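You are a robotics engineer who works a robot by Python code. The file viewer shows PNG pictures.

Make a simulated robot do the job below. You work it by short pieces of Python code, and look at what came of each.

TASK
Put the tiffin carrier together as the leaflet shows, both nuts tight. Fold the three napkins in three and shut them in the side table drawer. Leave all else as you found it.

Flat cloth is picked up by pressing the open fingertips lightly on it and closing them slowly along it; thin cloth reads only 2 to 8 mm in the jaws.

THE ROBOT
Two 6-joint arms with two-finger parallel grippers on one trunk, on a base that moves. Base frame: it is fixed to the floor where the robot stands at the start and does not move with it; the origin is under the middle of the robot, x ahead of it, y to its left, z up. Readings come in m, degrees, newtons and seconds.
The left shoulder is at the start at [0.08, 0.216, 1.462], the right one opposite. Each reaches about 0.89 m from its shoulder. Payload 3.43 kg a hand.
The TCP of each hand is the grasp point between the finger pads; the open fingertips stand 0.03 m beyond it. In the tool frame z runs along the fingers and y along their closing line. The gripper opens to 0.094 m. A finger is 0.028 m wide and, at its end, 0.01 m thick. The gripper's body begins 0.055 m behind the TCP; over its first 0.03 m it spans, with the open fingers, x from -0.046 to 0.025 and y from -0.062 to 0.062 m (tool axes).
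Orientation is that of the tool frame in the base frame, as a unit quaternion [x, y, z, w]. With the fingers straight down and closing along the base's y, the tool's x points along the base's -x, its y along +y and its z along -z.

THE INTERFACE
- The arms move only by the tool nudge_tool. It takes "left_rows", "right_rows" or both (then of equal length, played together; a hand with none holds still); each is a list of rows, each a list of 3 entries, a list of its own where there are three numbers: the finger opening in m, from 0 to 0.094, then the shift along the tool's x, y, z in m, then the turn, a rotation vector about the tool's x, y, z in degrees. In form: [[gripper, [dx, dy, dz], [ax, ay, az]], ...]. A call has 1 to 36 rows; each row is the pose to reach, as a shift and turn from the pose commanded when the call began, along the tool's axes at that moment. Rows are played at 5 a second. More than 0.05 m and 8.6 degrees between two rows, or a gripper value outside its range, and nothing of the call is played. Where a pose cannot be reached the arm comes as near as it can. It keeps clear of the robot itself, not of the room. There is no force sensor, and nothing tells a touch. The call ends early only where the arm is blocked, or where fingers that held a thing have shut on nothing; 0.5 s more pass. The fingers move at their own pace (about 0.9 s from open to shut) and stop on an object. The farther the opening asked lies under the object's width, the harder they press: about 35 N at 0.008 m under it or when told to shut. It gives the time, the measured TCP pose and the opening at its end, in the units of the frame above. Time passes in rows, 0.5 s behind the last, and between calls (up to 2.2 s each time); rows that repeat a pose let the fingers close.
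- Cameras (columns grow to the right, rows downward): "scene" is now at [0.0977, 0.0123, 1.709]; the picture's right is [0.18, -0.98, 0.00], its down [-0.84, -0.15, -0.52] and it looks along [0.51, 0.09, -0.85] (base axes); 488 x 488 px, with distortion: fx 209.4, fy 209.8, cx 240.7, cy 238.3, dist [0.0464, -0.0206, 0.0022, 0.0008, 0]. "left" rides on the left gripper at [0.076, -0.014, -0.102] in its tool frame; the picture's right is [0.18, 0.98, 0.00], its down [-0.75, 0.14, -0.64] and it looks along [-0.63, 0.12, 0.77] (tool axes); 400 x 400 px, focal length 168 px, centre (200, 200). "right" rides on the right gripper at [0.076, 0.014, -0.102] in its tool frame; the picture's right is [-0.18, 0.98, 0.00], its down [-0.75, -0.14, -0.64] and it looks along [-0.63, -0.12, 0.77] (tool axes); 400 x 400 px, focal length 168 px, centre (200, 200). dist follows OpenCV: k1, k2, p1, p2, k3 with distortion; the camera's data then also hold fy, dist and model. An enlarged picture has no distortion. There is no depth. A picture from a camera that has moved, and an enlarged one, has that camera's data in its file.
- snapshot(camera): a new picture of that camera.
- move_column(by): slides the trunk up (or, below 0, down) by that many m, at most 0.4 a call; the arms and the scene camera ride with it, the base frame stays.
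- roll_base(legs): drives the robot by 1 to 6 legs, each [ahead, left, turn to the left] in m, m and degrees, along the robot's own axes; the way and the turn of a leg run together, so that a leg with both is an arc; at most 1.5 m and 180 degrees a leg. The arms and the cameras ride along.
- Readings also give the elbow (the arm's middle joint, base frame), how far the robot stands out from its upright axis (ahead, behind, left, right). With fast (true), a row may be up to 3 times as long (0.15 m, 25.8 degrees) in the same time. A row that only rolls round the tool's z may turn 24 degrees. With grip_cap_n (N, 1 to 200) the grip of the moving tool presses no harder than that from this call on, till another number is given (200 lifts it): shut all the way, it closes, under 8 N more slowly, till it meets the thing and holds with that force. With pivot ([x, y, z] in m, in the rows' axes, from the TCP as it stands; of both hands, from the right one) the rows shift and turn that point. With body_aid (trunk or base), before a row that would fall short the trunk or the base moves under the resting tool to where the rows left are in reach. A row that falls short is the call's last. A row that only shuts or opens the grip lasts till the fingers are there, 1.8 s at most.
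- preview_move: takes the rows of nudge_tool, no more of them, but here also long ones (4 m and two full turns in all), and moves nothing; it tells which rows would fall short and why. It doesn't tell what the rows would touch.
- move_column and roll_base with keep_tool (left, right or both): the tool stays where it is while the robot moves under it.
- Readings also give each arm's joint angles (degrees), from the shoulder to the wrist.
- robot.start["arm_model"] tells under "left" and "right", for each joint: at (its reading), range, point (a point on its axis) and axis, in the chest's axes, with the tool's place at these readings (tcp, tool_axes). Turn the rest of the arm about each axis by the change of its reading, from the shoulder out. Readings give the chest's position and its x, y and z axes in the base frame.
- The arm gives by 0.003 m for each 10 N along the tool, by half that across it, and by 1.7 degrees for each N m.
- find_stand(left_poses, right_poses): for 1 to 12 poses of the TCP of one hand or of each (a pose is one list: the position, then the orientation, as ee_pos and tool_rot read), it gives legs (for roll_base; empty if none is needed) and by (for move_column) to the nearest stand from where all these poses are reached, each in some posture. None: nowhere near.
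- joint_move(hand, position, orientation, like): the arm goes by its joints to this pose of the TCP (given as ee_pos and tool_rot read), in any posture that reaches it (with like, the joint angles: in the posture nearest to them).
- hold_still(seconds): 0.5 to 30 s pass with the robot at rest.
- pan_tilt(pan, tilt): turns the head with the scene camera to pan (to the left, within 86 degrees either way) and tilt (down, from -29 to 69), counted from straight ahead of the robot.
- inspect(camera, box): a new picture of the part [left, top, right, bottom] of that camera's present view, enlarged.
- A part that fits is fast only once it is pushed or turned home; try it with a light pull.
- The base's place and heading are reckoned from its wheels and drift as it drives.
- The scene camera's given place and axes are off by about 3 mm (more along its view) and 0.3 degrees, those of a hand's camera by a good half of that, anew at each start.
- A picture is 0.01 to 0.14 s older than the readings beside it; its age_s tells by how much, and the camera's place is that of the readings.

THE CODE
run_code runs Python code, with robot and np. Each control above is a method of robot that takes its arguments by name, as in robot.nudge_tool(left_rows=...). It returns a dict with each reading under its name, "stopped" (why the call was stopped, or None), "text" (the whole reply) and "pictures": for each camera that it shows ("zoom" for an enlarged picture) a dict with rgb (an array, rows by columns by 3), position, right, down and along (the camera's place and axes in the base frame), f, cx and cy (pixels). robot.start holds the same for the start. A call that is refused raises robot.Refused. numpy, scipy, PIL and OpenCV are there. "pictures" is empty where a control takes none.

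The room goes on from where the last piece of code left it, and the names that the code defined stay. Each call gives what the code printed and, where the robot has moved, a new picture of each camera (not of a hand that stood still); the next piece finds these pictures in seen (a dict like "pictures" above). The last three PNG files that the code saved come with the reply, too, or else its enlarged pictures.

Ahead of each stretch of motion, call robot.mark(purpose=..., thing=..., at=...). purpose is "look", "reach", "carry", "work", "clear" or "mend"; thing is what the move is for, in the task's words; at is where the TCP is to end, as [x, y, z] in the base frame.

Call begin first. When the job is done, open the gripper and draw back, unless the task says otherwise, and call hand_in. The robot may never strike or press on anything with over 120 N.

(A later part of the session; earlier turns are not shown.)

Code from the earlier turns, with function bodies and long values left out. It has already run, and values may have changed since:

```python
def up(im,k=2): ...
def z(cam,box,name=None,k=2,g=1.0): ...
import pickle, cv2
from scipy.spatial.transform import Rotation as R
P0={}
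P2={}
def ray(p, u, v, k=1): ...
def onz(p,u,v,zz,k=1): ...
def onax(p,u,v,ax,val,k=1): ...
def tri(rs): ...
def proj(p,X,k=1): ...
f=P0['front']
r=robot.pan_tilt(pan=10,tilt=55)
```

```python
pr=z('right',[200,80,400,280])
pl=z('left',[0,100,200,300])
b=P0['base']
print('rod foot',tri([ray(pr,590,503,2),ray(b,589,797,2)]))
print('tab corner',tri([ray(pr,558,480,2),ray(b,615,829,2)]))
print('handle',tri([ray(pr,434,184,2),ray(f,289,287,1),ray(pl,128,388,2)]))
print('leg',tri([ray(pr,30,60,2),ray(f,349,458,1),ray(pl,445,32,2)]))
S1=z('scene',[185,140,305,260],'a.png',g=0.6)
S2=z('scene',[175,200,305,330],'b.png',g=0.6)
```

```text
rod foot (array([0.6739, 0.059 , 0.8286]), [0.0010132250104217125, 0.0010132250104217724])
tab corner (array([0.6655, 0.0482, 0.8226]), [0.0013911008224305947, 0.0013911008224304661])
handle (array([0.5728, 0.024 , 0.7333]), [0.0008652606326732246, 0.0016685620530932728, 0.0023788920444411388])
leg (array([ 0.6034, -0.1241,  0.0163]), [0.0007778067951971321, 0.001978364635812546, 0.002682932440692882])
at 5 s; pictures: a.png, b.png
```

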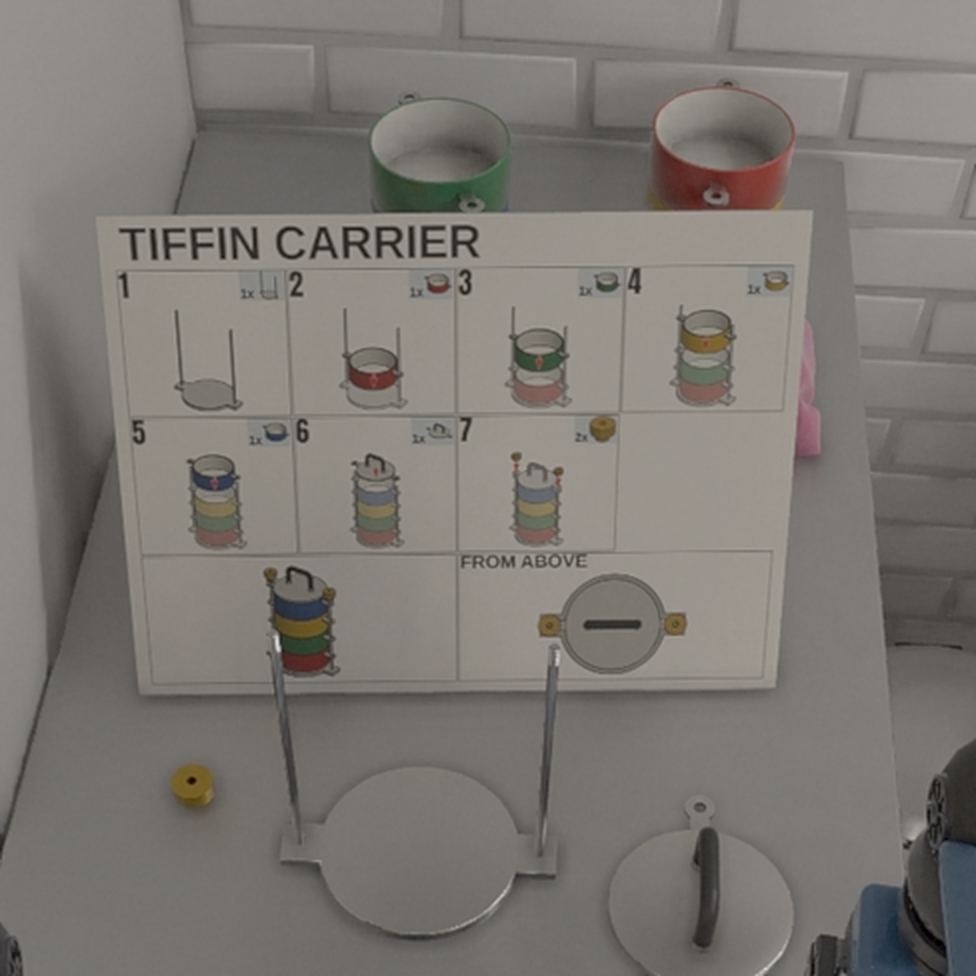

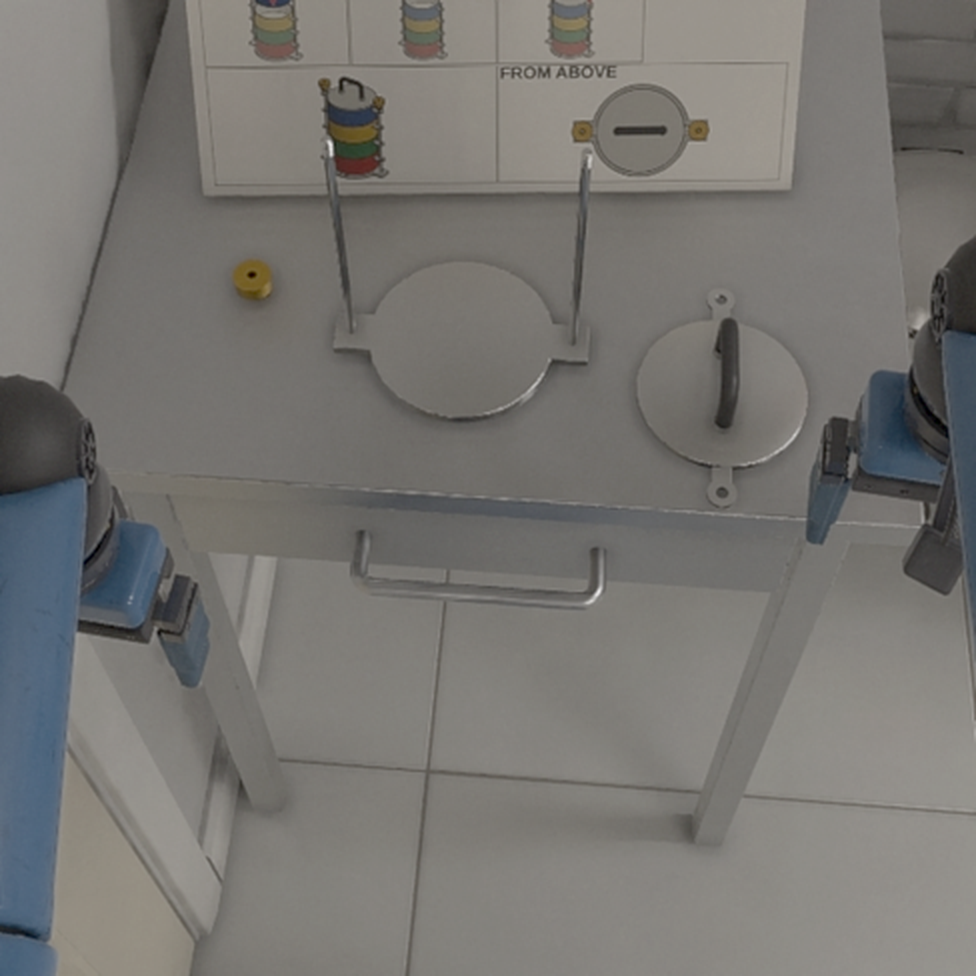

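```python
zt=0.82
for n,(u,v) in dict(backL=(198,129),backR=(845,163),leafBL=(140,695),leafBR=(776,688),nut=(194,800),pink=(820,455),rodL=(300,843),rodR=(542,853),lidear1=(700,808)).items():
    print(n,onz(S1,u,v,zt,2))
for n,(u,v) in dict(frontL=(110,474),frontR=(925,524),leftedge=(65,390),rightedge=(905,340),lidear2=(722,492),lidear1=(721,299)).items():
    print(n,onz(S2,u,v,zt,2))
# leaflet top: same width
a=onz(S1,140,695,zt,2);b_=onz(S1,776,688,zt,2);W=np.linalg.norm(a-b_);print(W)
for zz in (0.95,1.0,1.03,1.06,1.1):
    a=onz(S1,97,216,zz,2);b_=onz(S1,812,210,zz,2);print(zz,a,b_,np.linalg.norm(a-b_))
for zz in (0.95,1.0,1.03,1.06,1.1):
    print('rodtop',zz,onz(S1,275,637,zz,2),onz(S1,555,650,zz,2))
for zz in (0.9,0.92,0.94):
    print('tin',zz,onz(S1,370,140,zz,2),onz(S1,511,140,zz,2),onz(S1,653,128,zz,2),onz(S1,795,128,zz,2))
    print('  ears',onz(S1,410,98,zz-.01,2),onz(S1,473,204,zz-.01,2),onz(S1,728,85,zz-.01,2),onz(S1,716,196,zz-.01,2))
```

```text
backL [1.3802 0.4641 0.82  ]
backR [ 1.4286 -0.0962  0.82  ]
leafBL [0.7614 0.3399 0.82  ]
leafBR [ 0.8403 -0.0761  0.82  ]
nut [0.6851 0.2826 0.82  ]
pink [ 1.067  -0.0936  0.82  ]
rodL [0.6647 0.2089 0.82  ]
rodR [0.6835 0.0587 0.82  ]
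lidear1 [ 0.7345 -0.0351  0.82  ]
frontL [0.5325 0.3368 0.82  ]
frontR [ 0.5865 -0.1761  0.82  ]
leftedge [0.5875 0.3855 0.82  ]
rightedge [ 0.7231 -0.1602  0.82  ]
lidear2 [ 0.587 -0.049  0.82 ]
lidear1 [ 0.7353 -0.0348  0.82  ]
0.4234844459150572
0.95 [1.0806 0.4426 0.95  ] [ 1.1756 -0.0596  0.95  ] 0.5110492117461163
1.0 [1.0164 0.4144 1.    ] [ 1.1052 -0.0548  1.    ] 0.4775641369363851
1.03 [0.9779 0.3975 1.03  ] [ 1.0629 -0.052   1.03  ] 0.4574730920505464
1.06 [0.9394 0.3806 1.06  ] [ 1.0207 -0.0492  1.06  ] 0.4373820471647077
1.1 [0.8881 0.358  1.1   ] [ 0.9644 -0.0454  1.1   ] 0.41059398731692276
rodtop 0.95 [0.7204 0.2267 0.95  ] [0.7388 0.0647 0.95  ]
rodtop 1.0 [0.6799 0.2127 1.    ] [0.6971 0.0613 1.    ]
rodtop 1.03 [0.6555 0.2043 1.03  ] [0.672  0.0592 1.03  ]
rodtop 1.06 [0.6312 0.1958 1.06  ] [0.6469 0.0572 1.06  ]
rodtop 1.1 [0.5987 0.1846 1.1   ] [0.6135 0.0545 1.1   ]
tin 0.9 [1.275  0.2856 0.9   ] [1.2943 0.1755 0.9   ] [1.3296 0.0664 0.9   ] [ 1.3491 -0.0452  0.9   ]
  ears [1.3514 0.2681 0.89  ] [1.2222 0.1938 0.89  ] [1.4149 0.0123 0.89  ] [1.2647 0.0093 0.89  ]
tin 0.92 [1.2461 0.2789 0.92  ] [1.2649 0.1715 0.92  ] [1.2994 0.0651 0.92  ] [ 1.3184 -0.0438  0.92  ]
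  ears [1.3211 0.2619 0.91  ] [1.195  0.1894 0.91  ] [1.383  0.0123 0.91  ] [1.2364 0.0094 0.91  ]
tin 0.94 [1.2172 0.2722 0.94  ] [1.2356 0.1675 0.94  ] [1.2692 0.0637 0.94  ] [ 1.2878 -0.0424  0.94  ]
  ears [1.2907 0.2557 0.93  ] [1.1677 0.185  0.93  ] [1.3511 0.0123 0.93  ] [1.2082 0.0094 0.93  ]
at 5 s; pictures: none, as the robot has not moved
```

```python
F=P0['full']
print('counter floor corner',onz(F,332,271,0))
for zz in (0.88,0.9,0.93):
    print(zz,onz(F,387,217,zz),onz(F,364,137,zz),onz(F,487,223,zz))
S3=z('scene',[270,130,400,310],'a.png',g=0.6)
print(robot.find_stand(right_poses=[[1.3,0.01,0.93,0,1,0,0]]))
print(robot.find_stand(left_poses=[[1.25,0.22,0.93,0,1,0,0]]))
print(robot.find_stand(left_poses=[[1.3,0.01,0.93,0,1,0,0]]))
print(robot.find_stand(right_poses=[[1.25,0.22,0.93,0,1,0,0]]))
```

```text
counter floor corner [ 0.9465 -0.6367  0.    ]
0.88 [ 0.8467 -0.5742  0.88  ] [ 1.4949 -0.54    0.88  ] [ 0.8945 -1.028   0.88  ]
0.9 [ 0.8286 -0.56    0.9   ] [ 1.4612 -0.5267  0.9   ] [ 0.8753 -1.0029  0.9   ]
0.93 [ 0.8015 -0.5388  0.93  ] [ 1.4106 -0.5067  0.93  ] [ 0.8465 -0.9652  0.93  ]
{'stopped': None, 'text': 'legs: None\nby: None', 'legs': None, 'by': None, 'pictures': {}}
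{'stopped': None, 'text': 'legs: None\nby: None', 'legs': None, 'by': None, 'pictures': {}}
{'stopped': None, 'text': 'legs: None\nby: None', 'legs': None, 'by': None, 'pictures': {}}
{'stopped': None, 'text': 'legs: None\nby: None', 'legs': None, 'by': None, 'pictures': {}}
at 5 s; pictures: scene, a.png
```

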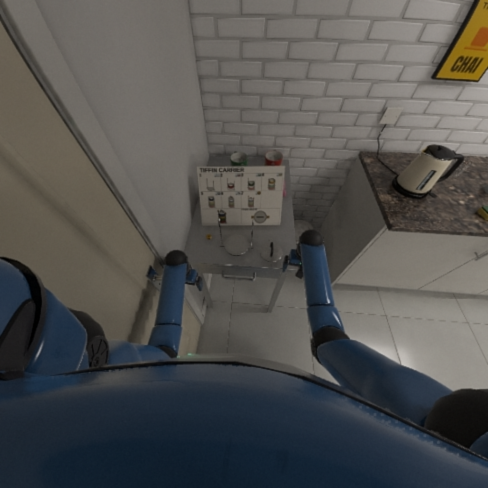

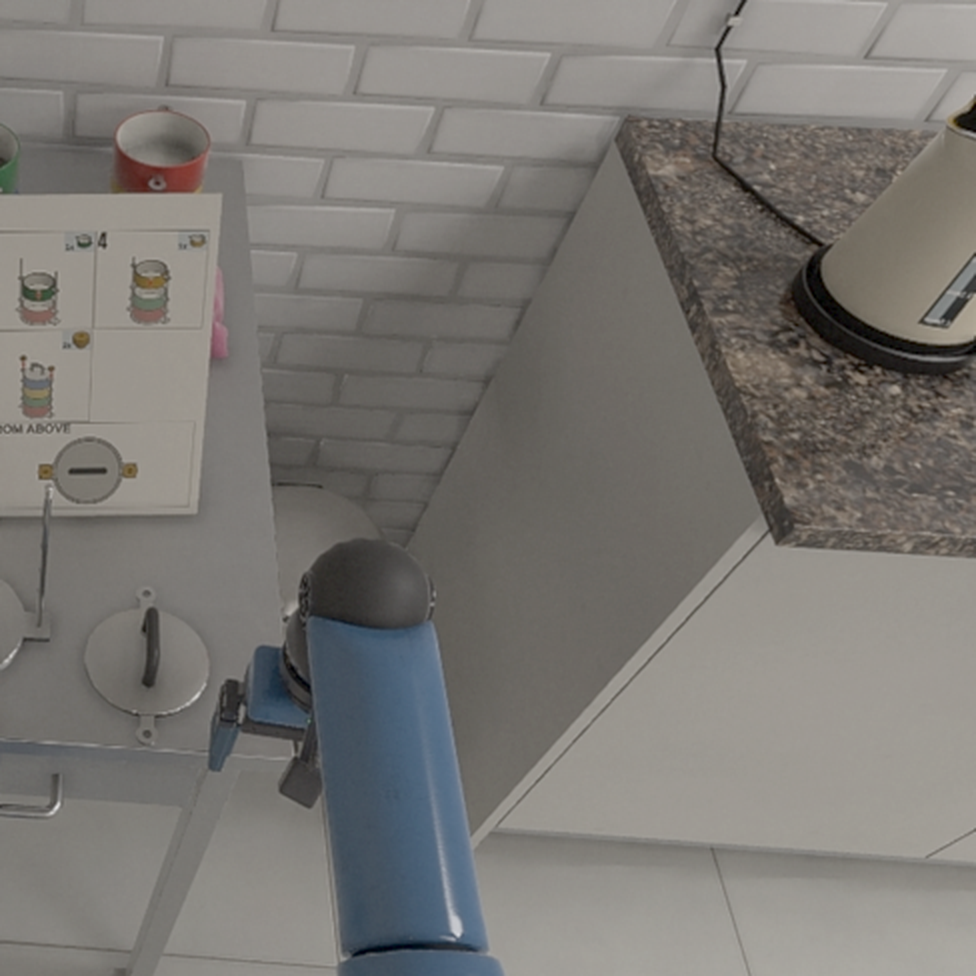

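```python
def ori(yaw,pitch,roll=0):
    # pitch: lean of the fingers from straight down toward the heading yaw; roll about tool z
    return R.from_euler('z',yaw,degrees=True)*R.from_euler('y',-pitch,degrees=True)*R.from_quat([0,1,0,0])*R.from_euler('z',roll,degrees=True)
print(ori(0,45).as_matrix())
for x in (0.8,0.9,1.0,1.1,1.2):
    for h in ('left','right'):
        r=robot.find_stand(**{h+'_poses':[[x,0.05,0.93,0,1,0,0]]}); print(x,h,r['legs'],r['by'])
for pit in (30,45,60,75,90):
  for yaw in (0,30):
    for h in ('left','right'):
        r=robot.find_stand(**{h+'_poses':[[1.28,0.01,0.92]+list(ori(yaw,pit).as_quat())]}); print(pit,yaw,h,r['legs'],r['by'])
```

```text
[[-0.7071  0.      0.7071]
 [ 0.      1.      0.    ]
 [-0.7071  0.     -0.7071]]
0.8 left [[0.225, -0.15, 0.0]] -0.1
0.8 right [[0.225, 0.0, 0.0], [0.0, 0.0, 15.0]] -0.1
0.9 left [[0.225, -0.075, 0.0], [0.0, 0.0, -30.0]] -0.1
0.9 right [[0.225, 0.0, 0.0], [0.0, 0.0, 60.0]] -0.1
1.0 left [[0.45, -0.45, 0.0], [0.0, 0.0, -15.0]] -0.1
1.0 right [[0.225, 0.0, 0.0], [0.0, 0.0, 60.0]] -0.1
1.1 left [[0.525, -0.525, 0.0], [0.0, 0.0, -15.0]] -0.2
1.1 right None None
1.2 left None None
1.2 right None None
30 0 left [[0.525, -0.525, 0.0], [0.0, 0.0, -15.0]] -0.3
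30 0 right None None
30 30 left [[0.525, -0.525, 0.0], [0.0, 0.0, -30.0]] -0.3
30 30 right None None
45 0 left [[0.525, -0.525, 0.0], [0.0, 0.0, -15.0]] -0.4
45 0 right None None
45 30 left [[0.525, -0.525, 0.0], [0.0, 0.0, -30.0]] -0.4
45 30 right None None
60 0 left [[0.525, -0.525, 0.0], [0.0, 0.0, -15.0]] -0.4
60 0 right None None
60 30 left [[0.525, -0.525, 0.0], [0.0, 0.0, -15.0]] -0.3
60 30 right [[0.45, -0.45, 0.0], [0.0, 0.0, 90.0]] -0.4
75 0 left [[0.525, -0.525, 0.0], [0.0, 0.0, -15.0]] -0.5
75 0 right [[0.225, 0.0, 0.0], [0.0, 0.0, 60.0]] -0.5
75 30 left [[0.525, -0.525, 0.0], [0.0, 0.0, -15.0]] -0.3
75 30 right [[0.45, -0.45, 0.0], [0.0, 0.0, 90.0]] -0.4
90 0 left [[0.525, -0.525, 0.0], [0.0, 0.0, -15.0]] -0.5
90 0 right [[0.225, 0.0, 0.0], [0.0, 0.0, 60.0]] -0.5
90 30 left [[0.525, -0.525, 0.0]] -0.5
90 30 right [[0.375, -0.375, 0.0], [0.0, 0.0, 90.0]] -0.5
at 5 s; pictures: scene
```

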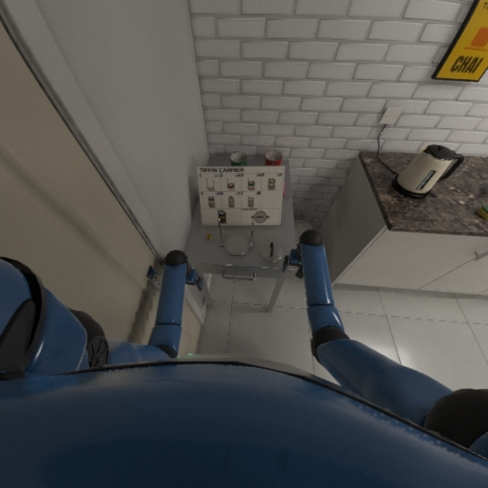

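```python
pb=z('left',[100,0,260,160],'a.png',g=0.6)
pt=z('scene',[214,210,258,254],'b.png',g=0.6)
pl_=z('scene',[255,232,295,272],'c.png',g=0.6)
L0=robot.snapshot(camera='left')['pictures']['left']
print(L0['position'])
for zz in (0.05,0.15,0.25): print(onz(L0,150,3,zz),onz(L0,190,10,zz))
```

```text
[0.3315 0.282  0.964 ]
[0.2145 0.0773 0.05  ] [0.2048 0.2204 0.05  ]
[0.2273 0.0997 0.15  ] [0.2186 0.2272 0.15  ]
[0.2401 0.1221 0.25  ] [0.2325 0.2339 0.25  ]
at 5 s; pictures: a.png, b.png, c.png
```

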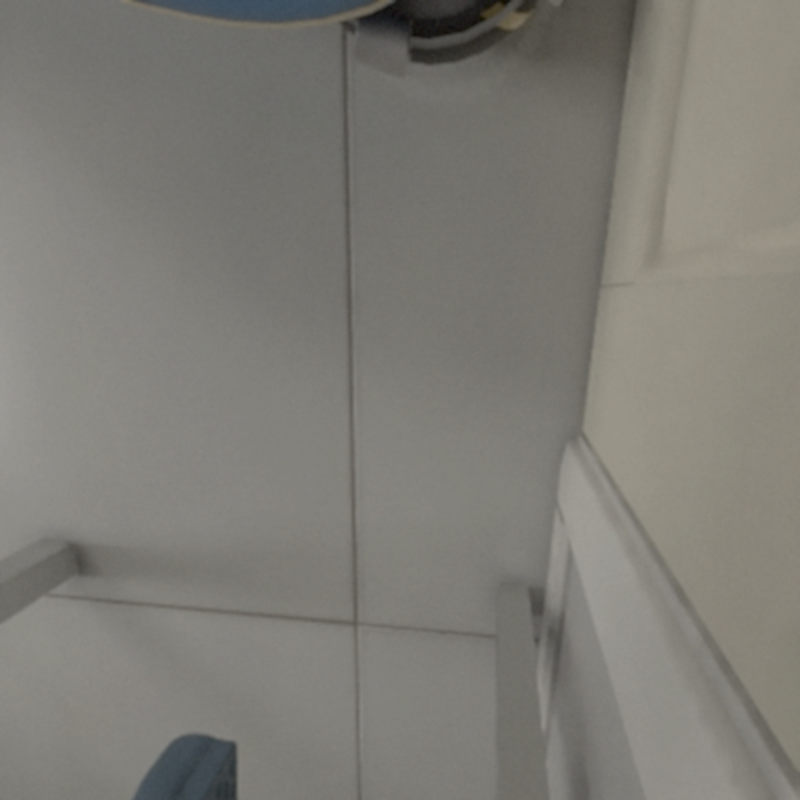

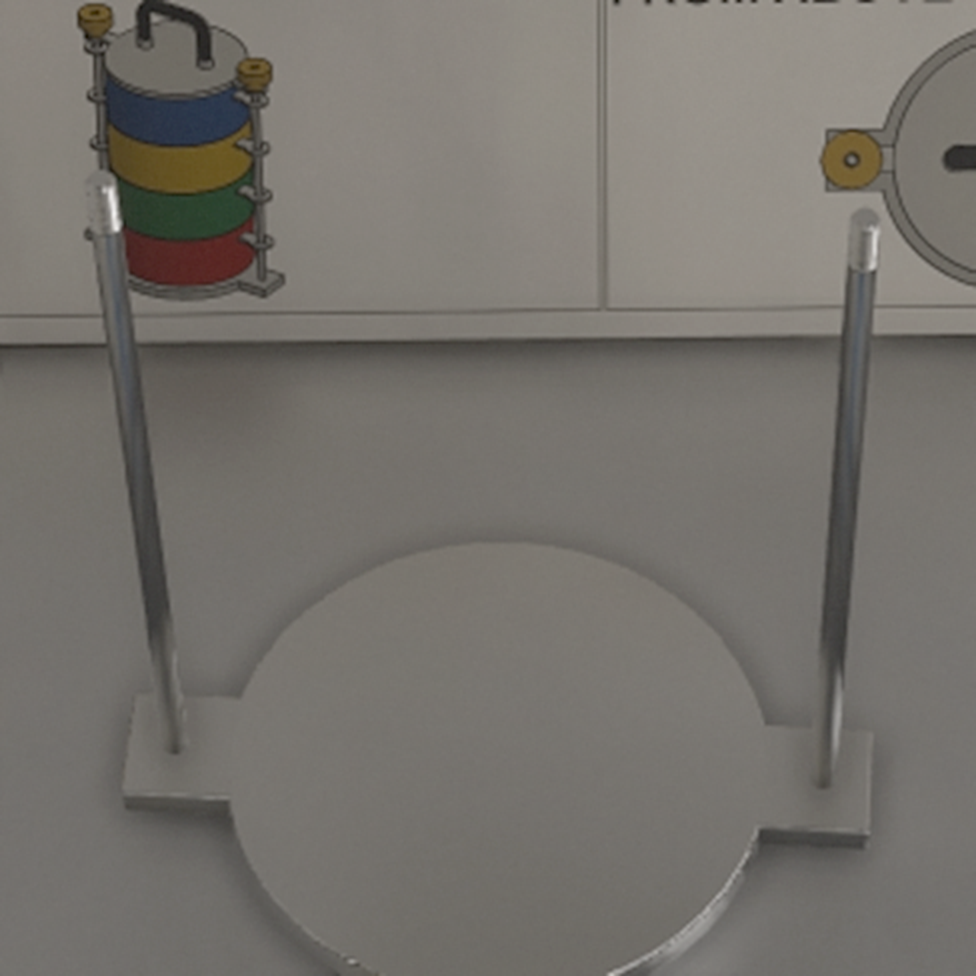

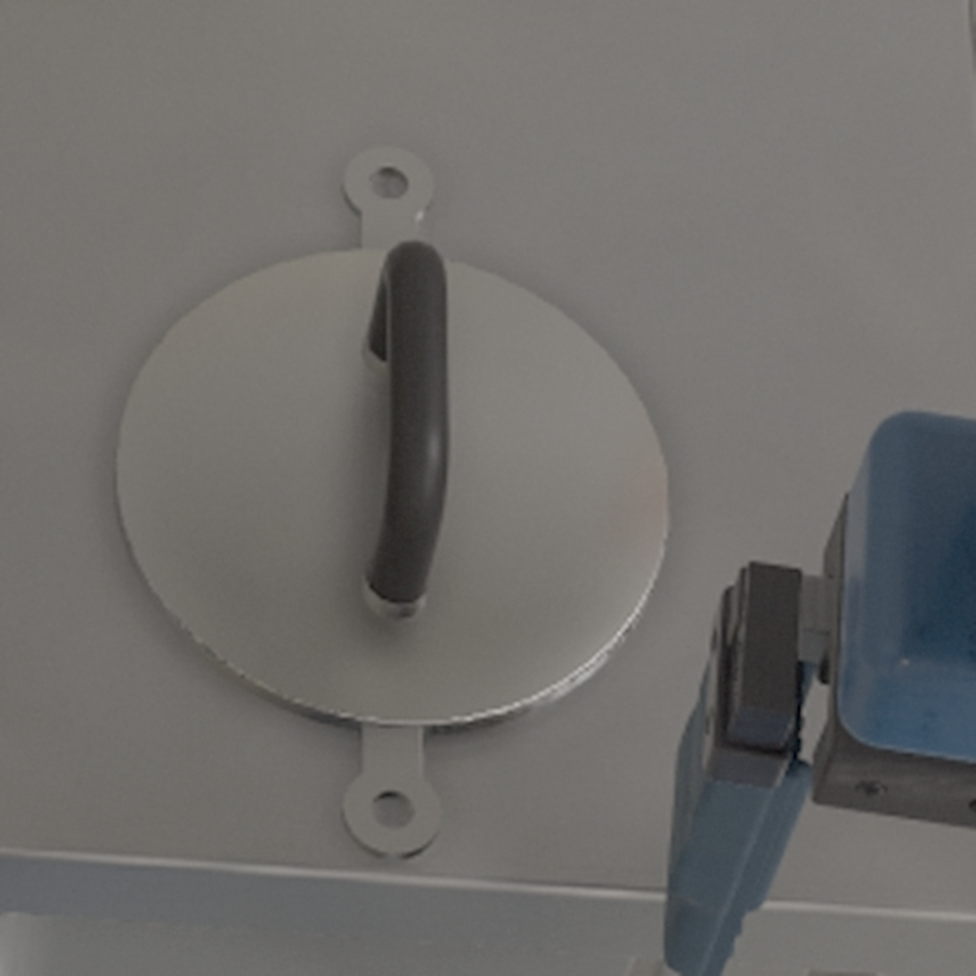

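```python
from scipy.optimize import least_squares
from scipy.spatial.transform import Slerp
AM=robot.start['arm_model']
ST={k:v for k,v in robot.start.items() if k not in('pictures','arm_model')}
def upd(r):
    for k,v in r.items():
        if k not in ('pictures','text','stopped'): ST[k]=v
    return r
def fkc(h,q):
    m=AM[h]; Rm=np.eye(3); t=np.zeros(3); pts=[]
    for i in range(7):
        p=np.array(m['point'][i]); pts.append(Rm@p+t)
        a=np.array(m['axis'][i])
        if not a.any(): continue
        Ri=R.from_rotvec(a/np.linalg.norm(a)*np.radians(q[i]-m['at'][i])).as_matrix()
        t=Rm@(p-Ri@p)+t; Rm=Rm@Ri
    return Rm@np.array(m['tcp'])+t, Rm@np.array(m['tool_axes']).T, np.array(pts)
def chest(stand=None):
    if stand is None: return np.array(ST['chest position']),np.array(ST['chest axes']).T
    x,y,psi,zc=stand
    return np.array([x,y,zc]),R.from_euler('z',psi,degrees=True).as_matrix()
def fk(h,q,stand=None):
    c,Rc=chest(stand); p,Rm,pts=fkc(h,q)
    return c+Rc@p, Rc@Rm, pts@Rc.T+c
IDX=[0,1,3,4,5,6]
def ik(h,pos,rot,q0=None,stand=None):
    q0=np.array(ST[h+'_joint angles'] if q0 is None else q0,float)
    rg=np.array(AM[h]['range'])[IDX]; Rt=rot.as_matrix()
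    def res(x):
        q=np.zeros(7);q[IDX]=x;p,Rm,_=fk(h,q,stand)
        return np.r_[(p-pos),0.2*R.from_matrix(Rt.T@Rm).as_rotvec()]
    s=least_squares(res,np.clip(q0[IDX],rg[:,0]+.01,rg[:,1]-.01),bounds=(rg[:,0],rg[:,1]),x_scale=50)
    q=np.zeros(7);q[IDX]=s.x
    return q,float(np.linalg.norm(s.fun))
def pose(h): return np.array(ST[h+'_ee_pos'],float),R.from_quat(ST[h+'_tool_rot'])
def show():
    for h in('left','right'):
        p,r=pose(h);M=r.as_matrix()
        print(h,p,'z',M[:,2].round(3),'y',M[:,1].round(3),'w',ST[h+'_gripper_width'],'q',ST[h+'_joint angles'],'elb',ST[h+'_elbow'])
    print('base',ST['robot x, y, heading'],'chest',ST['chest position'],'out',ST['stands out'],'t',ST['t'])
print(fk('right',ST['right_joint angles'])[:2])
print('island',onz(P2['full'],301,238,0.9),onz(P2['full'],345,287,0.9),onz(P2['full'],300,285,0.0))
print('far wall',onz(P2['full'],240,258,0),'shelf',onz(P2['c'],100,560,0.8,2),onz(P2['c'],872,557,0.8,2))
for st in [(0.53,-0.45,90,1.2),(0.56,-0.53,75,1.2),(0.53,-0.45,90,1.12)]:
  for nm,c,yaw,zz in [('red',(1.34,0.01),25,0.905),('yel',(1.34,0.01),25,0.86),('green',(1.28,0.23),50,0.905),('blue',(1.28,0.23),50,0.86)]:
    a=np.radians(yaw-90);p=np.array([c[0]+.055*np.cos(a),c[1]+.055*np.sin(a),zz])
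    for pit in (20,30,40,50,60,70):
        q,e=ik('right',p,ori(yaw,pit),q0=[45,60,0,40,0,-50,0],stand=st)
        if e<1e-3: print(st,nm,pit,q.round(0),fk('right',q,st)[2][3]);break
    else: print(st,nm,'none')
```

```text
(array([ 0.5317, -0.1505,  0.9232]), array([[-1.    , -0.0001,  0.0001],
       [-0.0001,  1.    ,  0.    ],
       [-0.0001,  0.    , -1.    ]]))
island [-0.5161 -2.5284  0.9   ] [-0.6273 -1.4841  0.9   ] [-0.6623 -2.9272  0.    ]
far wall [ 0.321  -3.8059  0.    ] shelf [ 0.553  -3.2972  0.8   ] [-0.4619 -3.3852  0.8   ]
(0.53, -0.45, 90, 1.2) red 20 [ 62.  55.   0.  55.  -1. -90.   3.] [ 1.0262 -0.218   1.0245]
(0.53, -0.45, 90, 1.2) yel 20 [ 62.  53.   0.  50.  -1. -84.   3.] [ 1.0208 -0.2209  1.0138]
(0.53, -0.45, 90, 1.2) green 50 [ 47.  60.   0.  35.   8. -45. -10.] [ 0.9879 -0.1439  1.0492]
(0.53, -0.45, 90, 1.2) blue 50 [ 47.  64.   0.  17.  10. -32. -13.] [ 0.9962 -0.1361  1.0772]
(0.56, -0.53, 75, 1.2) red 20 [ 34.  71.   0.  23.  -6. -74.  16.] [ 1.0578 -0.2777  1.1161]
(0.56, -0.53, 75, 1.2) yel 30 [ 34.  57.   0.  41.  -9. -69.  18.] [ 1.0309 -0.295   1.0315]
(0.56, -0.53, 75, 1.2) green none
(0.56, -0.53, 75, 1.2) blue none
(0.53, -0.45, 90, 1.12) red 20 [ 62.  61.   0.  58.  -1. -99.   3.] [ 1.0398 -0.2106  0.9762]
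(0.53, -0.45, 90, 1.12) yel 20 [ 62.  57.   0.  57.  -1. -94.   3.] [ 1.0318 -0.215   0.9565]
(0.53, -0.45, 90, 1.12) green 40 [ 47.  72.   0.  27.   5. -60.  -8.] [ 1.0052 -0.1255  1.0464]
(0.53, -0.45, 90, 1.12) blue 40 [ 47.  75.   0.  15.   6. -49.  -9.] [ 1.007  -0.1238  1.0592]
at 5 s; pictures: none, as the robot has not moved
```

```python
from scipy.interpolate import PchipInterpolator
GR={'left':0.094,'right':0.094}
def plan(h,wps,v=0.044,w=7.8,n=None,ease=True):
    """wps: list of (pos,rot[,grip]); gives poses along a smooth path"""
    p0,r0=pose(h); Ps=[p0];Rs=[r0];Gs=[GR[h]]
    for wp in wps:
        Ps.append(Ps[-1] if wp[0] is None else np.array(wp[0],float)); Rs.append(Rs[-1] if wp[1] is None else wp[1]); Gs.append(wp[2] if len(wp)>2 and wp[2] is not None else Gs[-1])
    seg=[max(np.linalg.norm(Ps[i+1]-Ps[i])/v,np.degrees((Rs[i].inv()*Rs[i+1]).magnitude())/w,0.3) for i in range(len(wps))]
    s=np.r_[0,np.cumsum(seg)]
    Q=np.array([r.as_quat() for r in Rs])
    for i in range(1,len(Q)):
        if Q[i]@Q[i-1]<0:Q[i]*=-1
    fp=PchipInterpolator(s,np.array(Ps)); fq=PchipInterpolator(s,Q)
    u=np.linspace(0,s[-1],600); PP=fp(u); RR=R.from_quat(fq(u)); GG=np.interp(u,s,Gs)
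    d=np.maximum(np.linalg.norm(np.diff(PP,axis=0),axis=1)/v,np.degrees((RR[:-1].inv()*RR[1:]).magnitude())/w)+1e-6
    c=np.r_[0,np.cumsum(d)]
    if n is None: n=int(np.ceil(c[-1]+(1.3 if ease else 0)))
    n=max(n,1)
    wt=np.ones(n)
    if ease and n>=3: wt[0]=0.55;wt[-1]=0.4
    if ease and n>=6: wt[-2]=0.8
    tt=np.cumsum(wt)/wt.sum()*c[-1]
    uu=np.interp(tt,c,u)
    return [(fp(x),R.from_quat(fq(x)),float(np.interp(x,s,Gs))) for x in uu]
def torows(h,ps):
    p0,r0=pose(h)
    return [[round(min(max(g,0),0.094),4),r0.inv().apply(p-p0).round(5).tolist(),np.degrees((r0.inv()*r).as_rotvec()).round(3).tolist()] for p,r,g in ps]
def play(left=None,right=None,prev=False,quiet=False,**kw):
    d={h:list(ps) for h,ps in(('left',left),('right',right)) if ps}
    n=max(len(x) for x in d.values())
    for h in d: d[h]+= [d[h][-1]]*(n-len(d[h]))
    if prev:
        r=robot.preview_move(**{h+'_rows':torows(h,ps) for h,ps in d.items()}); print(n,'rows:',r['text']); return r
    for i in range(0,n,36):
        r=upd(robot.nudge_tool(**{h+'_rows':torows(h,ps[i:i+36]) for h,ps in d.items()},**kw))
        for h in d: GR[h]=d[h][min(i+35,n-1)][2]
        if r['stopped']: print('STOPPED',r['stopped']);break
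    for h in d:
        p,rr=pose(h); e=p-d[h][-1][0]
        if not quiet or np.linalg.norm(e)>0.002: print(h,n,'rows; off mm',(e*1000).round(1),'deg',np.degrees((rr*d[h][-1][1].inv()).as_rotvec()).round(2),'w',ST[h+'_gripper_width'])
    return r
def go(left=None,right=None,v=0.044,w=7.8,ease=True,**kw):
    d={h:wp for h,wp in(('left',left),('right',right)) if wp}
    n=max(len(plan(h,wp,v,w,ease=ease)) for h,wp in d.items())
    return play(**{h:plan(h,wp,v,w,n,ease=ease) for h,wp in d.items()},**kw)
def grip(**hw):
    kw={k:hw.pop(k) for k in list(hw) if k not in('left','right')}
    r=upd(robot.nudge_tool(**{h+'_rows':[[g,[0,0,0],[0,0,0]]] for h,g in hw.items()},**kw))
    GR.update(hw); print({h:ST[h+'_gripper_width'] for h in hw},r['stopped']); return r
tgt=np.array([0.40,-0.27,1.22])
print(ik('right',tgt,ori(-25,40)))
robot.mark(purpose='reach',thing='red tin',at=[0.72,-0.05,1.22])
r=go(right=[(tgt,ori(-25,40),0.06)]); show()
```

```text
(array([  -3.9387,    3.1425,    0.    ,  147.    ,  -24.6693, -115.    ,   13.118 ]), 0.04423915368849864)
right 10 rows; off mm [ 23.2  20.2 -51.1] deg [1.57 6.63 4.15] w 0.0647
left [0.4079 0.2962 0.8621] z [ 0.  0. -1.] y [0. 1. 0.] w 0.094 q [13.8, -2.8, 0.0, 93.9, 0.0, -91.2, -13.8] elb [0.099, 0.22, 1.098]
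right [ 0.4232 -0.2498  1.1689] z [ 0.507 -0.21  -0.836] y [ 0.355  0.935 -0.02 ] w 0.0647 q [-2.2, -1.1, 0.0, 146.8, -14.6, -114.2, 12.8] elb [0.11, -0.214, 1.099]
base [-0.0003, -0.0041, 0.1] chest [-0.0001, -0.0, 1.4616] out [0.46, 0.33, 0.36, 0.3] t 7.3
at 7 s; pictures: scene, right
```

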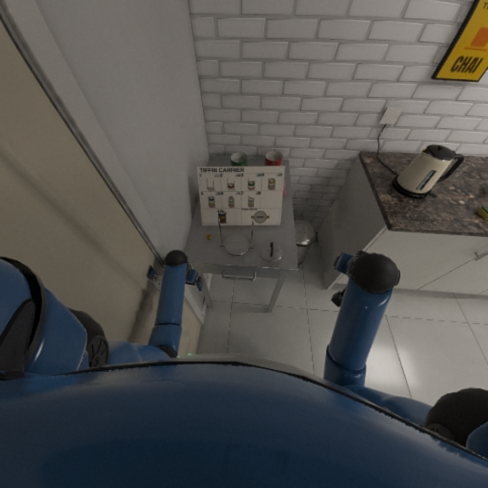

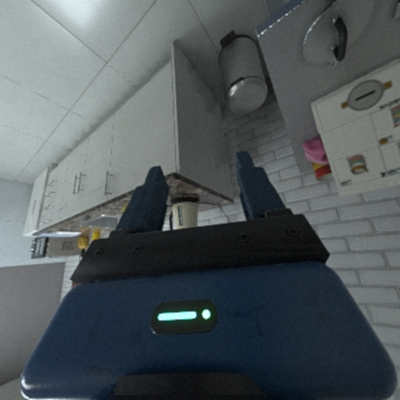

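```python
P3=dict(scene=seen['scene'],right=seen['right'])
P3['gap']=z('scene',[260,200,370,310],'a.png',g=0.6)
P3['rz']=z('right',[270,90,400,220],'b.png',g=0.7)
for c,yaw,pit in [((1.32,0.195),50,50),((1.32,0.195),50,70),((1.30,0.17),50,50),((1.26,0.13),50,50),((1.22,0.1),50,50),((1.36,-0.04),25,30),((1.36,-0.04),25,45),((1.3,-0.04),25,30)]:
    r=robot.find_stand(right_poses=[[c[0],c[1],0.9]+list(ori(yaw,pit).as_quat())]); print(c,pit,r['legs'],r['by'])
    r=robot.find_stand(left_poses=[[c[0],c[1],0.9]+list(ori(yaw,pit).as_quat())]); print('   left',r['legs'],r['by'])
```

```text
(1.32, 0.195) 50 None None
   left None None
(1.32, 0.195) 70 None None
   left None None
(1.3, 0.17) 50 None None
   left None None
(1.26, 0.13) 50 None None
   left [[0.525, -0.525, 0.0], [0.0, 0.0, -15.0]] -0.4
(1.22, 0.1) 50 None None
   left [[0.525, -0.525, 0.0], [0.0, 0.0, -15.0]] -0.4
(1.36, -0.04) 30 None None
   left [[0.525, -0.525, 0.0], [0.0, 0.0, -30.0]] -0.3
(1.36, -0.04) 45 None None
   left [[0.525, -0.525, 0.0], [0.0, 0.0, -30.0]] -0.4
(1.3, -0.04) 30 None None
   left [[0.525, -0.525, 0.0], [0.0, 0.0, -30.0]] -0.4
at 7 s; pictures: scene, a.png, b.png
```

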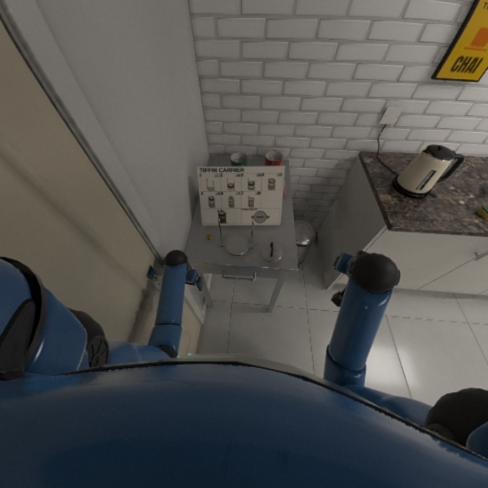

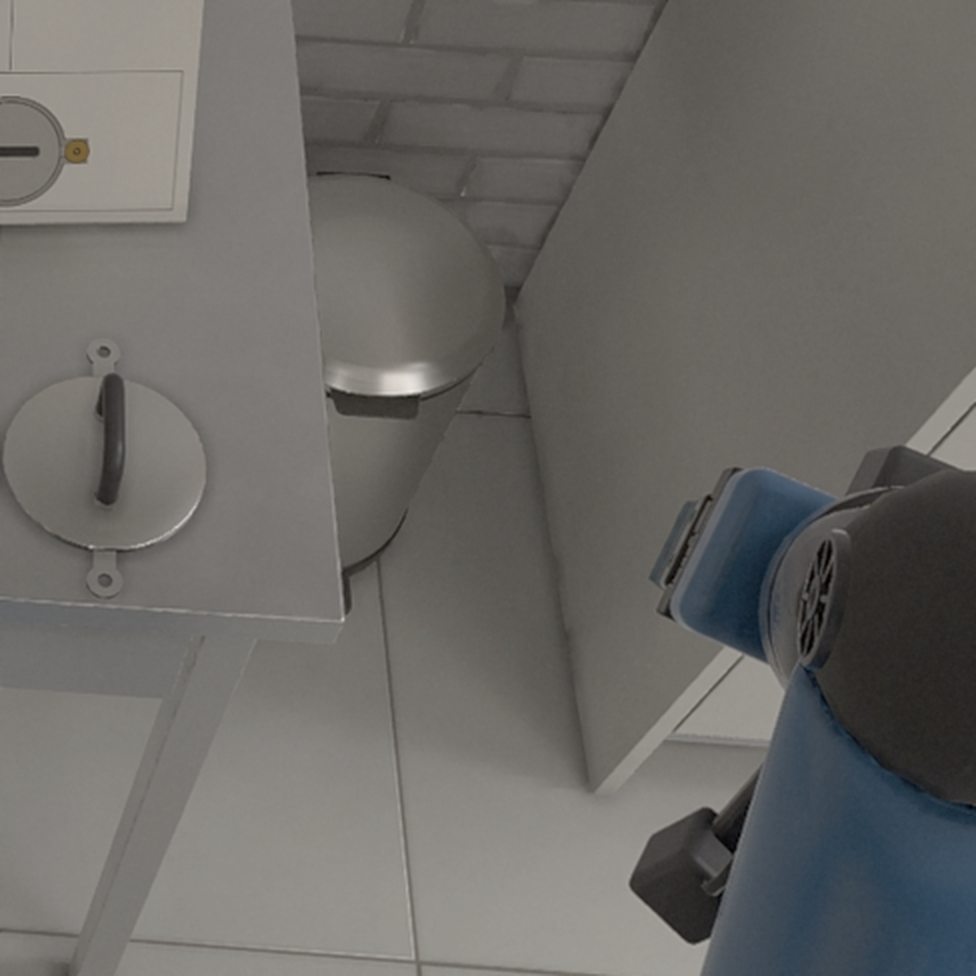

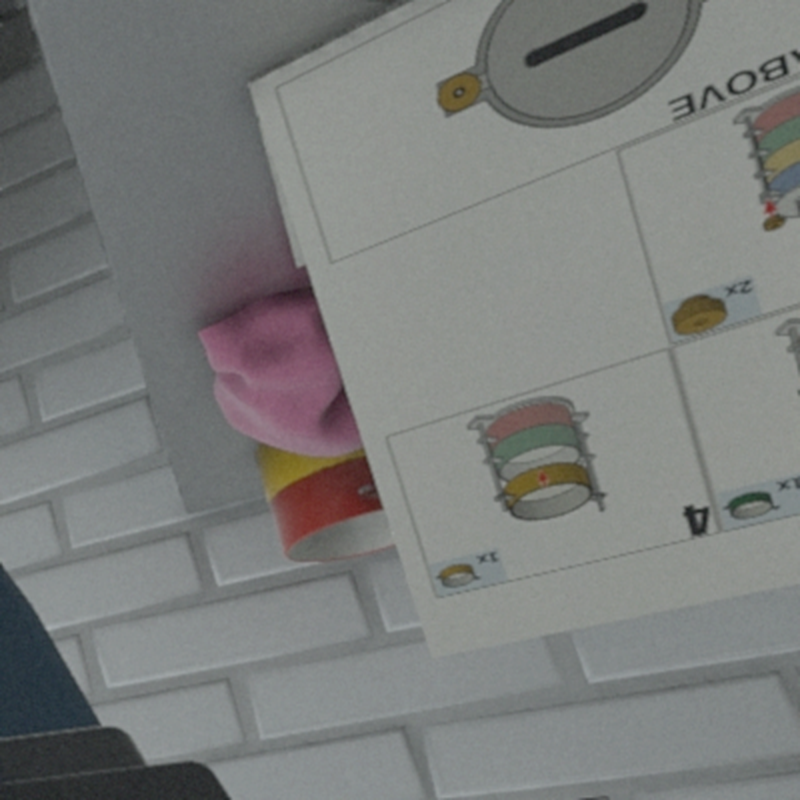

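```python
print('leaf TR',tri([ray(P3['rz'],435,657,2),ray(S1,812,210,2)]))
print('leaf BR',tri([ray(P3['rz'],251,84,2),ray(S1,776,688,2)]))
print('table BR',tri([ray(P3['rz'],188,513,2),ray(S1,845,163,2)]))
print('counter foot',onz(P3['gap'],598,793,0,2),onz(P3['gap'],520,310,0,2),'table corner',onz(P3['gap'],344,621,0.82,2))
robot.mark(purpose='reach',thing='red tin',at=[0.70,-0.03,1.17])
r=upd(robot.roll_base(legs=[[0,-0.707,90]])); print(r['stopped']); 
r=upd(robot.pan_tilt(pan=-35,tilt=45)); show()
```

```text
leaf TR (array([ 0.9875, -0.046 ,  1.0828]), [0.001189653336749059, 0.0011896533367489915])
leaf BR (array([ 0.8355, -0.0747,  0.8242]), [0.0013240912178498917, 0.0013240912178500589])
table BR (array([ 1.4354, -0.095 ,  0.8141]), [0.0021789021949000036, 0.0021789021948999433])
counter foot [ 0.8865 -0.5908  0.    ] [ 1.4553 -0.5366  0.    ] table corner [ 0.5844 -0.1756  0.82  ]
stopped in leg 1: the robot was blocked; the commanded pose is now the measured one
left [0.3907 0.2918 0.8637] z [ 0.01   0.004 -1.   ] y [-0.074  0.997  0.004] w 0.094 q [13.6, -2.7, 0.0, 94.2, 0.0, -90.8, -13.7] elb [0.085, 0.193, 1.098]
right [ 0.4447 -0.2511  1.1677] z [ 0.52  -0.17  -0.837] y [ 0.282  0.959 -0.02 ] w 0.0647 q [-2.3, -1.1, 0.0, 146.7, -14.6, -114.2, 12.9] elb [0.128, -0.239, 1.099]
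base [0.0026, -0.0359, 4.1] chest [0.0039, -0.0346, 1.4616] out [0.46, 0.34, 0.36, 0.33] t 13.6
at 14 s; pictures: scene, right, left
```

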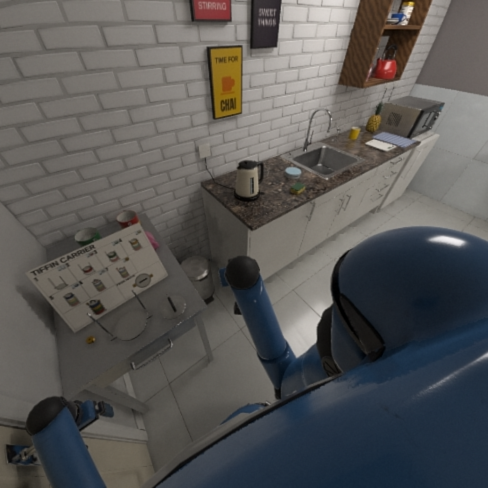

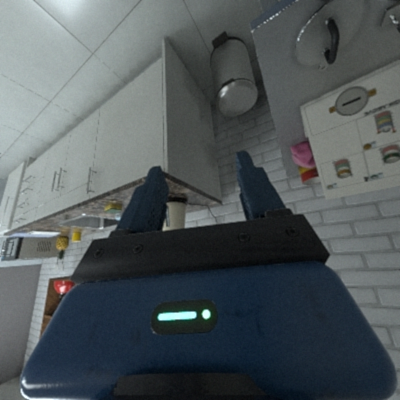

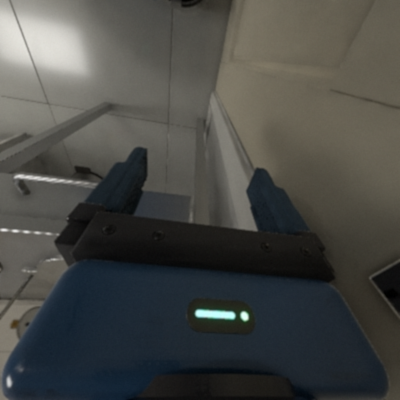

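```python
print(r['text'])
a=z('scene',[0,358,130,488],'a.png',g=0.6)
b=z('left',[240,140,400,400],'b.png',g=0.6)
c=z('left',[0,0,400,400],'c.png',g=0.6)
```

```text
t: 13.6
left_ee_pos: [0.3907, 0.2918, 0.8637]
left_tool_rot: [-0.037, 0.999, 0.002, 0.005]
left_gripper_width: 0.094
left_joint angles: [13.6, -2.7, 0.0, 94.2, 0.0, -90.8, -13.7]
left_elbow: [0.085, 0.193, 1.098]
right_ee_pos: [0.4447, -0.2511, 1.1677]
right_tool_rot: [0.134, 0.949, -0.05, 0.281]
right_gripper_width: 0.0647
right_joint angles: [-2.3, -1.1, 0.0, 146.7, -14.6, -114.2, 12.9]
right_elbow: [0.128, -0.239, 1.099]
trunk travel left (down, up): [-0.793, 0.047]
robot x, y, heading: [0.0026, -0.0359, 4.1]
stands out: [0.46, 0.34, 0.36, 0.33]
chest position: [0.0039, -0.0346, 1.4616]
chest axes: [[0.9971, 0.0757, -0.0012], [-0.0757, 0.9971, 0.0005], [0.0012, -0.0004, 1.0]]
head pan, tilt: [-35.1, 45.0]
at 14 s; pictures: a.png, b.png, c.png
```

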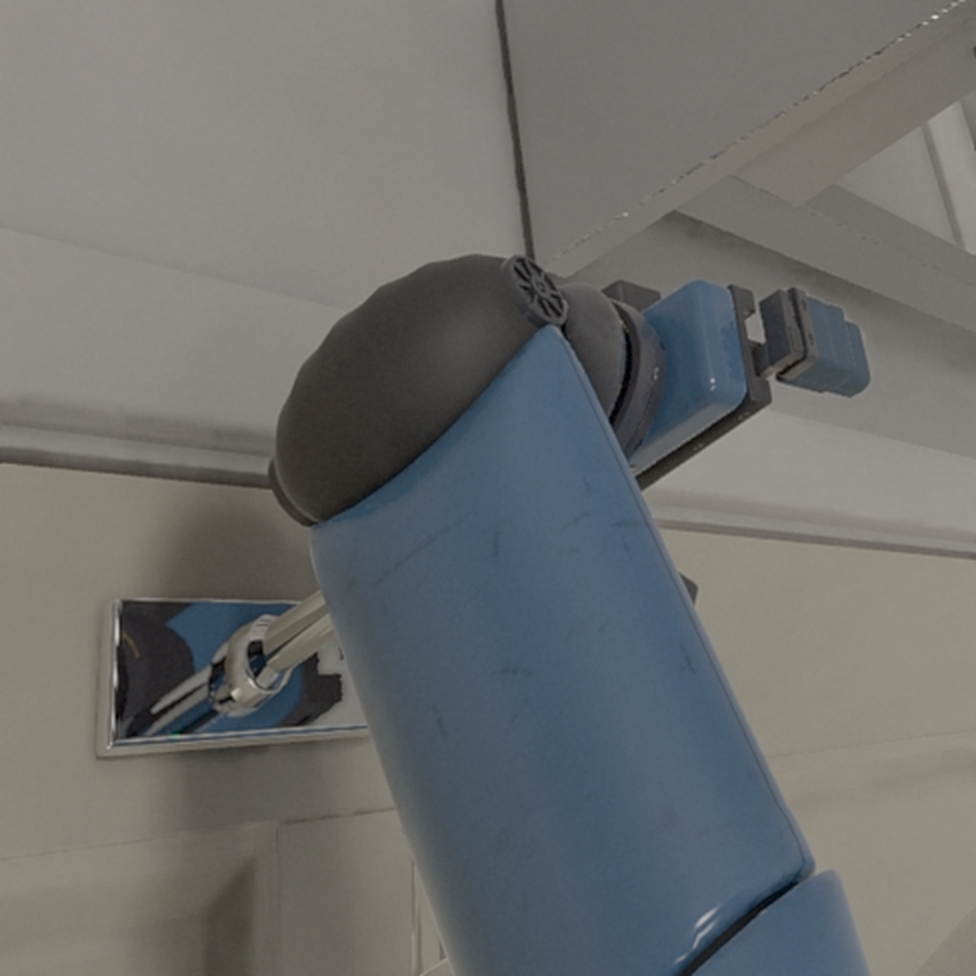

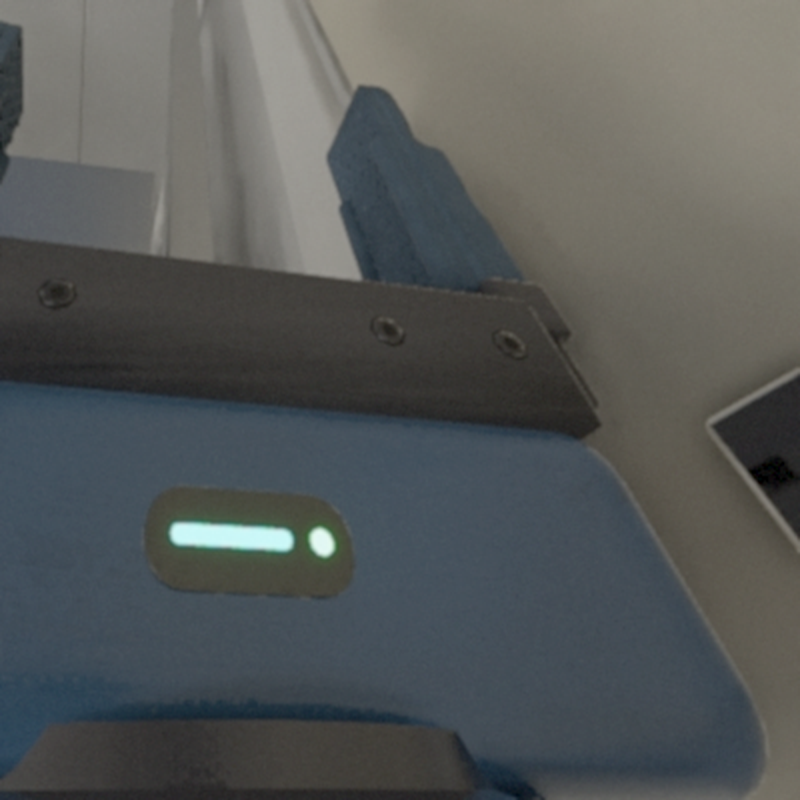

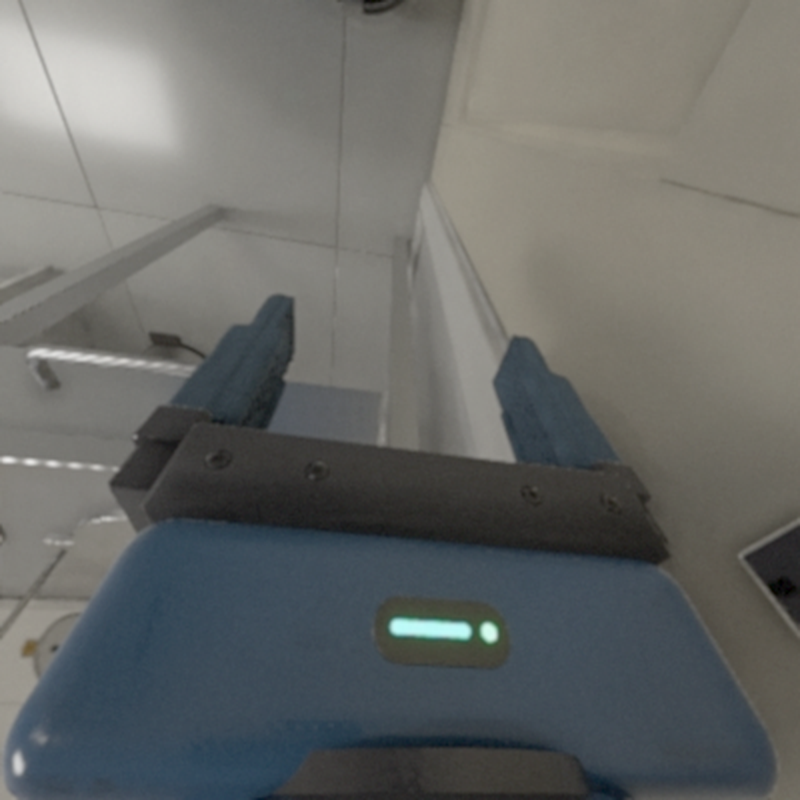

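```python
def arc(frm,to):
    x,y,ps=frm; d=R.from_euler('z',-ps,degrees=True).apply([to[0]-x,to[1]-y,0])[:2]
    dps=(to[2]-ps+180)%360-180; th=np.radians(dps)
    if abs(th)>1e-4:
        V=np.array([[np.sin(th),-(1-np.cos(th))],[1-np.cos(th),np.sin(th)]])/th; d=np.linalg.solve(V,d)
    return [round(float(d[0]),4),round(float(d[1]),4),round(float(dps),2)]
b0=ST['robot x, y, heading']; b1=(0.045,-0.185,b0[2])
legs=[arc(b0,b1),arc(b1,(0.45,-0.46,90))]; print(legs)
robot.mark(purpose='reach',thing='red tin',at=[0.70,-0.04,1.17])
r=upd(robot.roll_base(legs=legs)); print(r['stopped']); show()
```

```text
[[0.0316, -0.1517, 0.0], [0.0821, -0.5323, 85.9]]
None
left [ 0.1475 -0.0513  0.8636] z [-0.001  0.01  -1.   ] y [-1.    -0.008  0.001] w 0.094 q [13.6, -2.7, 0.0, 94.2, 0.0, -90.8, -13.7] elb [0.227, -0.362, 1.098]
right [ 0.6922 -0.0333  1.1687] z [ 0.206  0.508 -0.837] y [-0.938  0.345 -0.021] w 0.0647 q [-2.3, -1.1, 0.0, 146.7, -14.6, -114.2, 12.9] elb [0.662, -0.347, 1.099]
base [0.4463, -0.4578, 90.9] chest [0.4467, -0.4593, 1.4616] out [0.46, 0.36, 0.37, 0.38] t 18.9
at 19 s; pictures: scene, right, left
```

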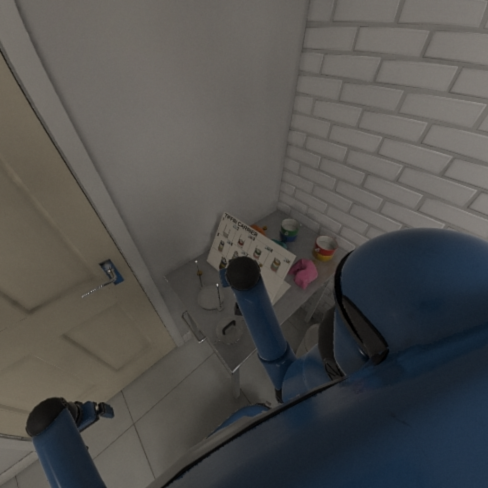

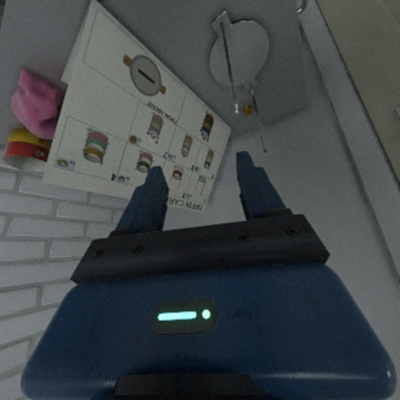

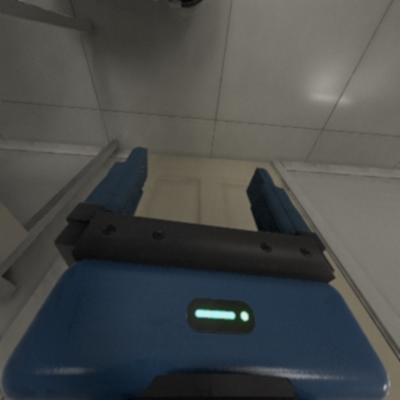

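```python
P4=dict(scene=seen['scene'],right=seen['right'],left=seen['left'])
P4['a']=z('scene',[245,200,345,300],'a.png',g=0.6)
P4['b']=z('scene',[165,250,275,380],'b.png',g=0.6)
P4['c']=z('scene',[275,205,345,275],'c.png',g=0.6)
```

```text
at 19 s; pictures: a.png, b.png, c.png
```

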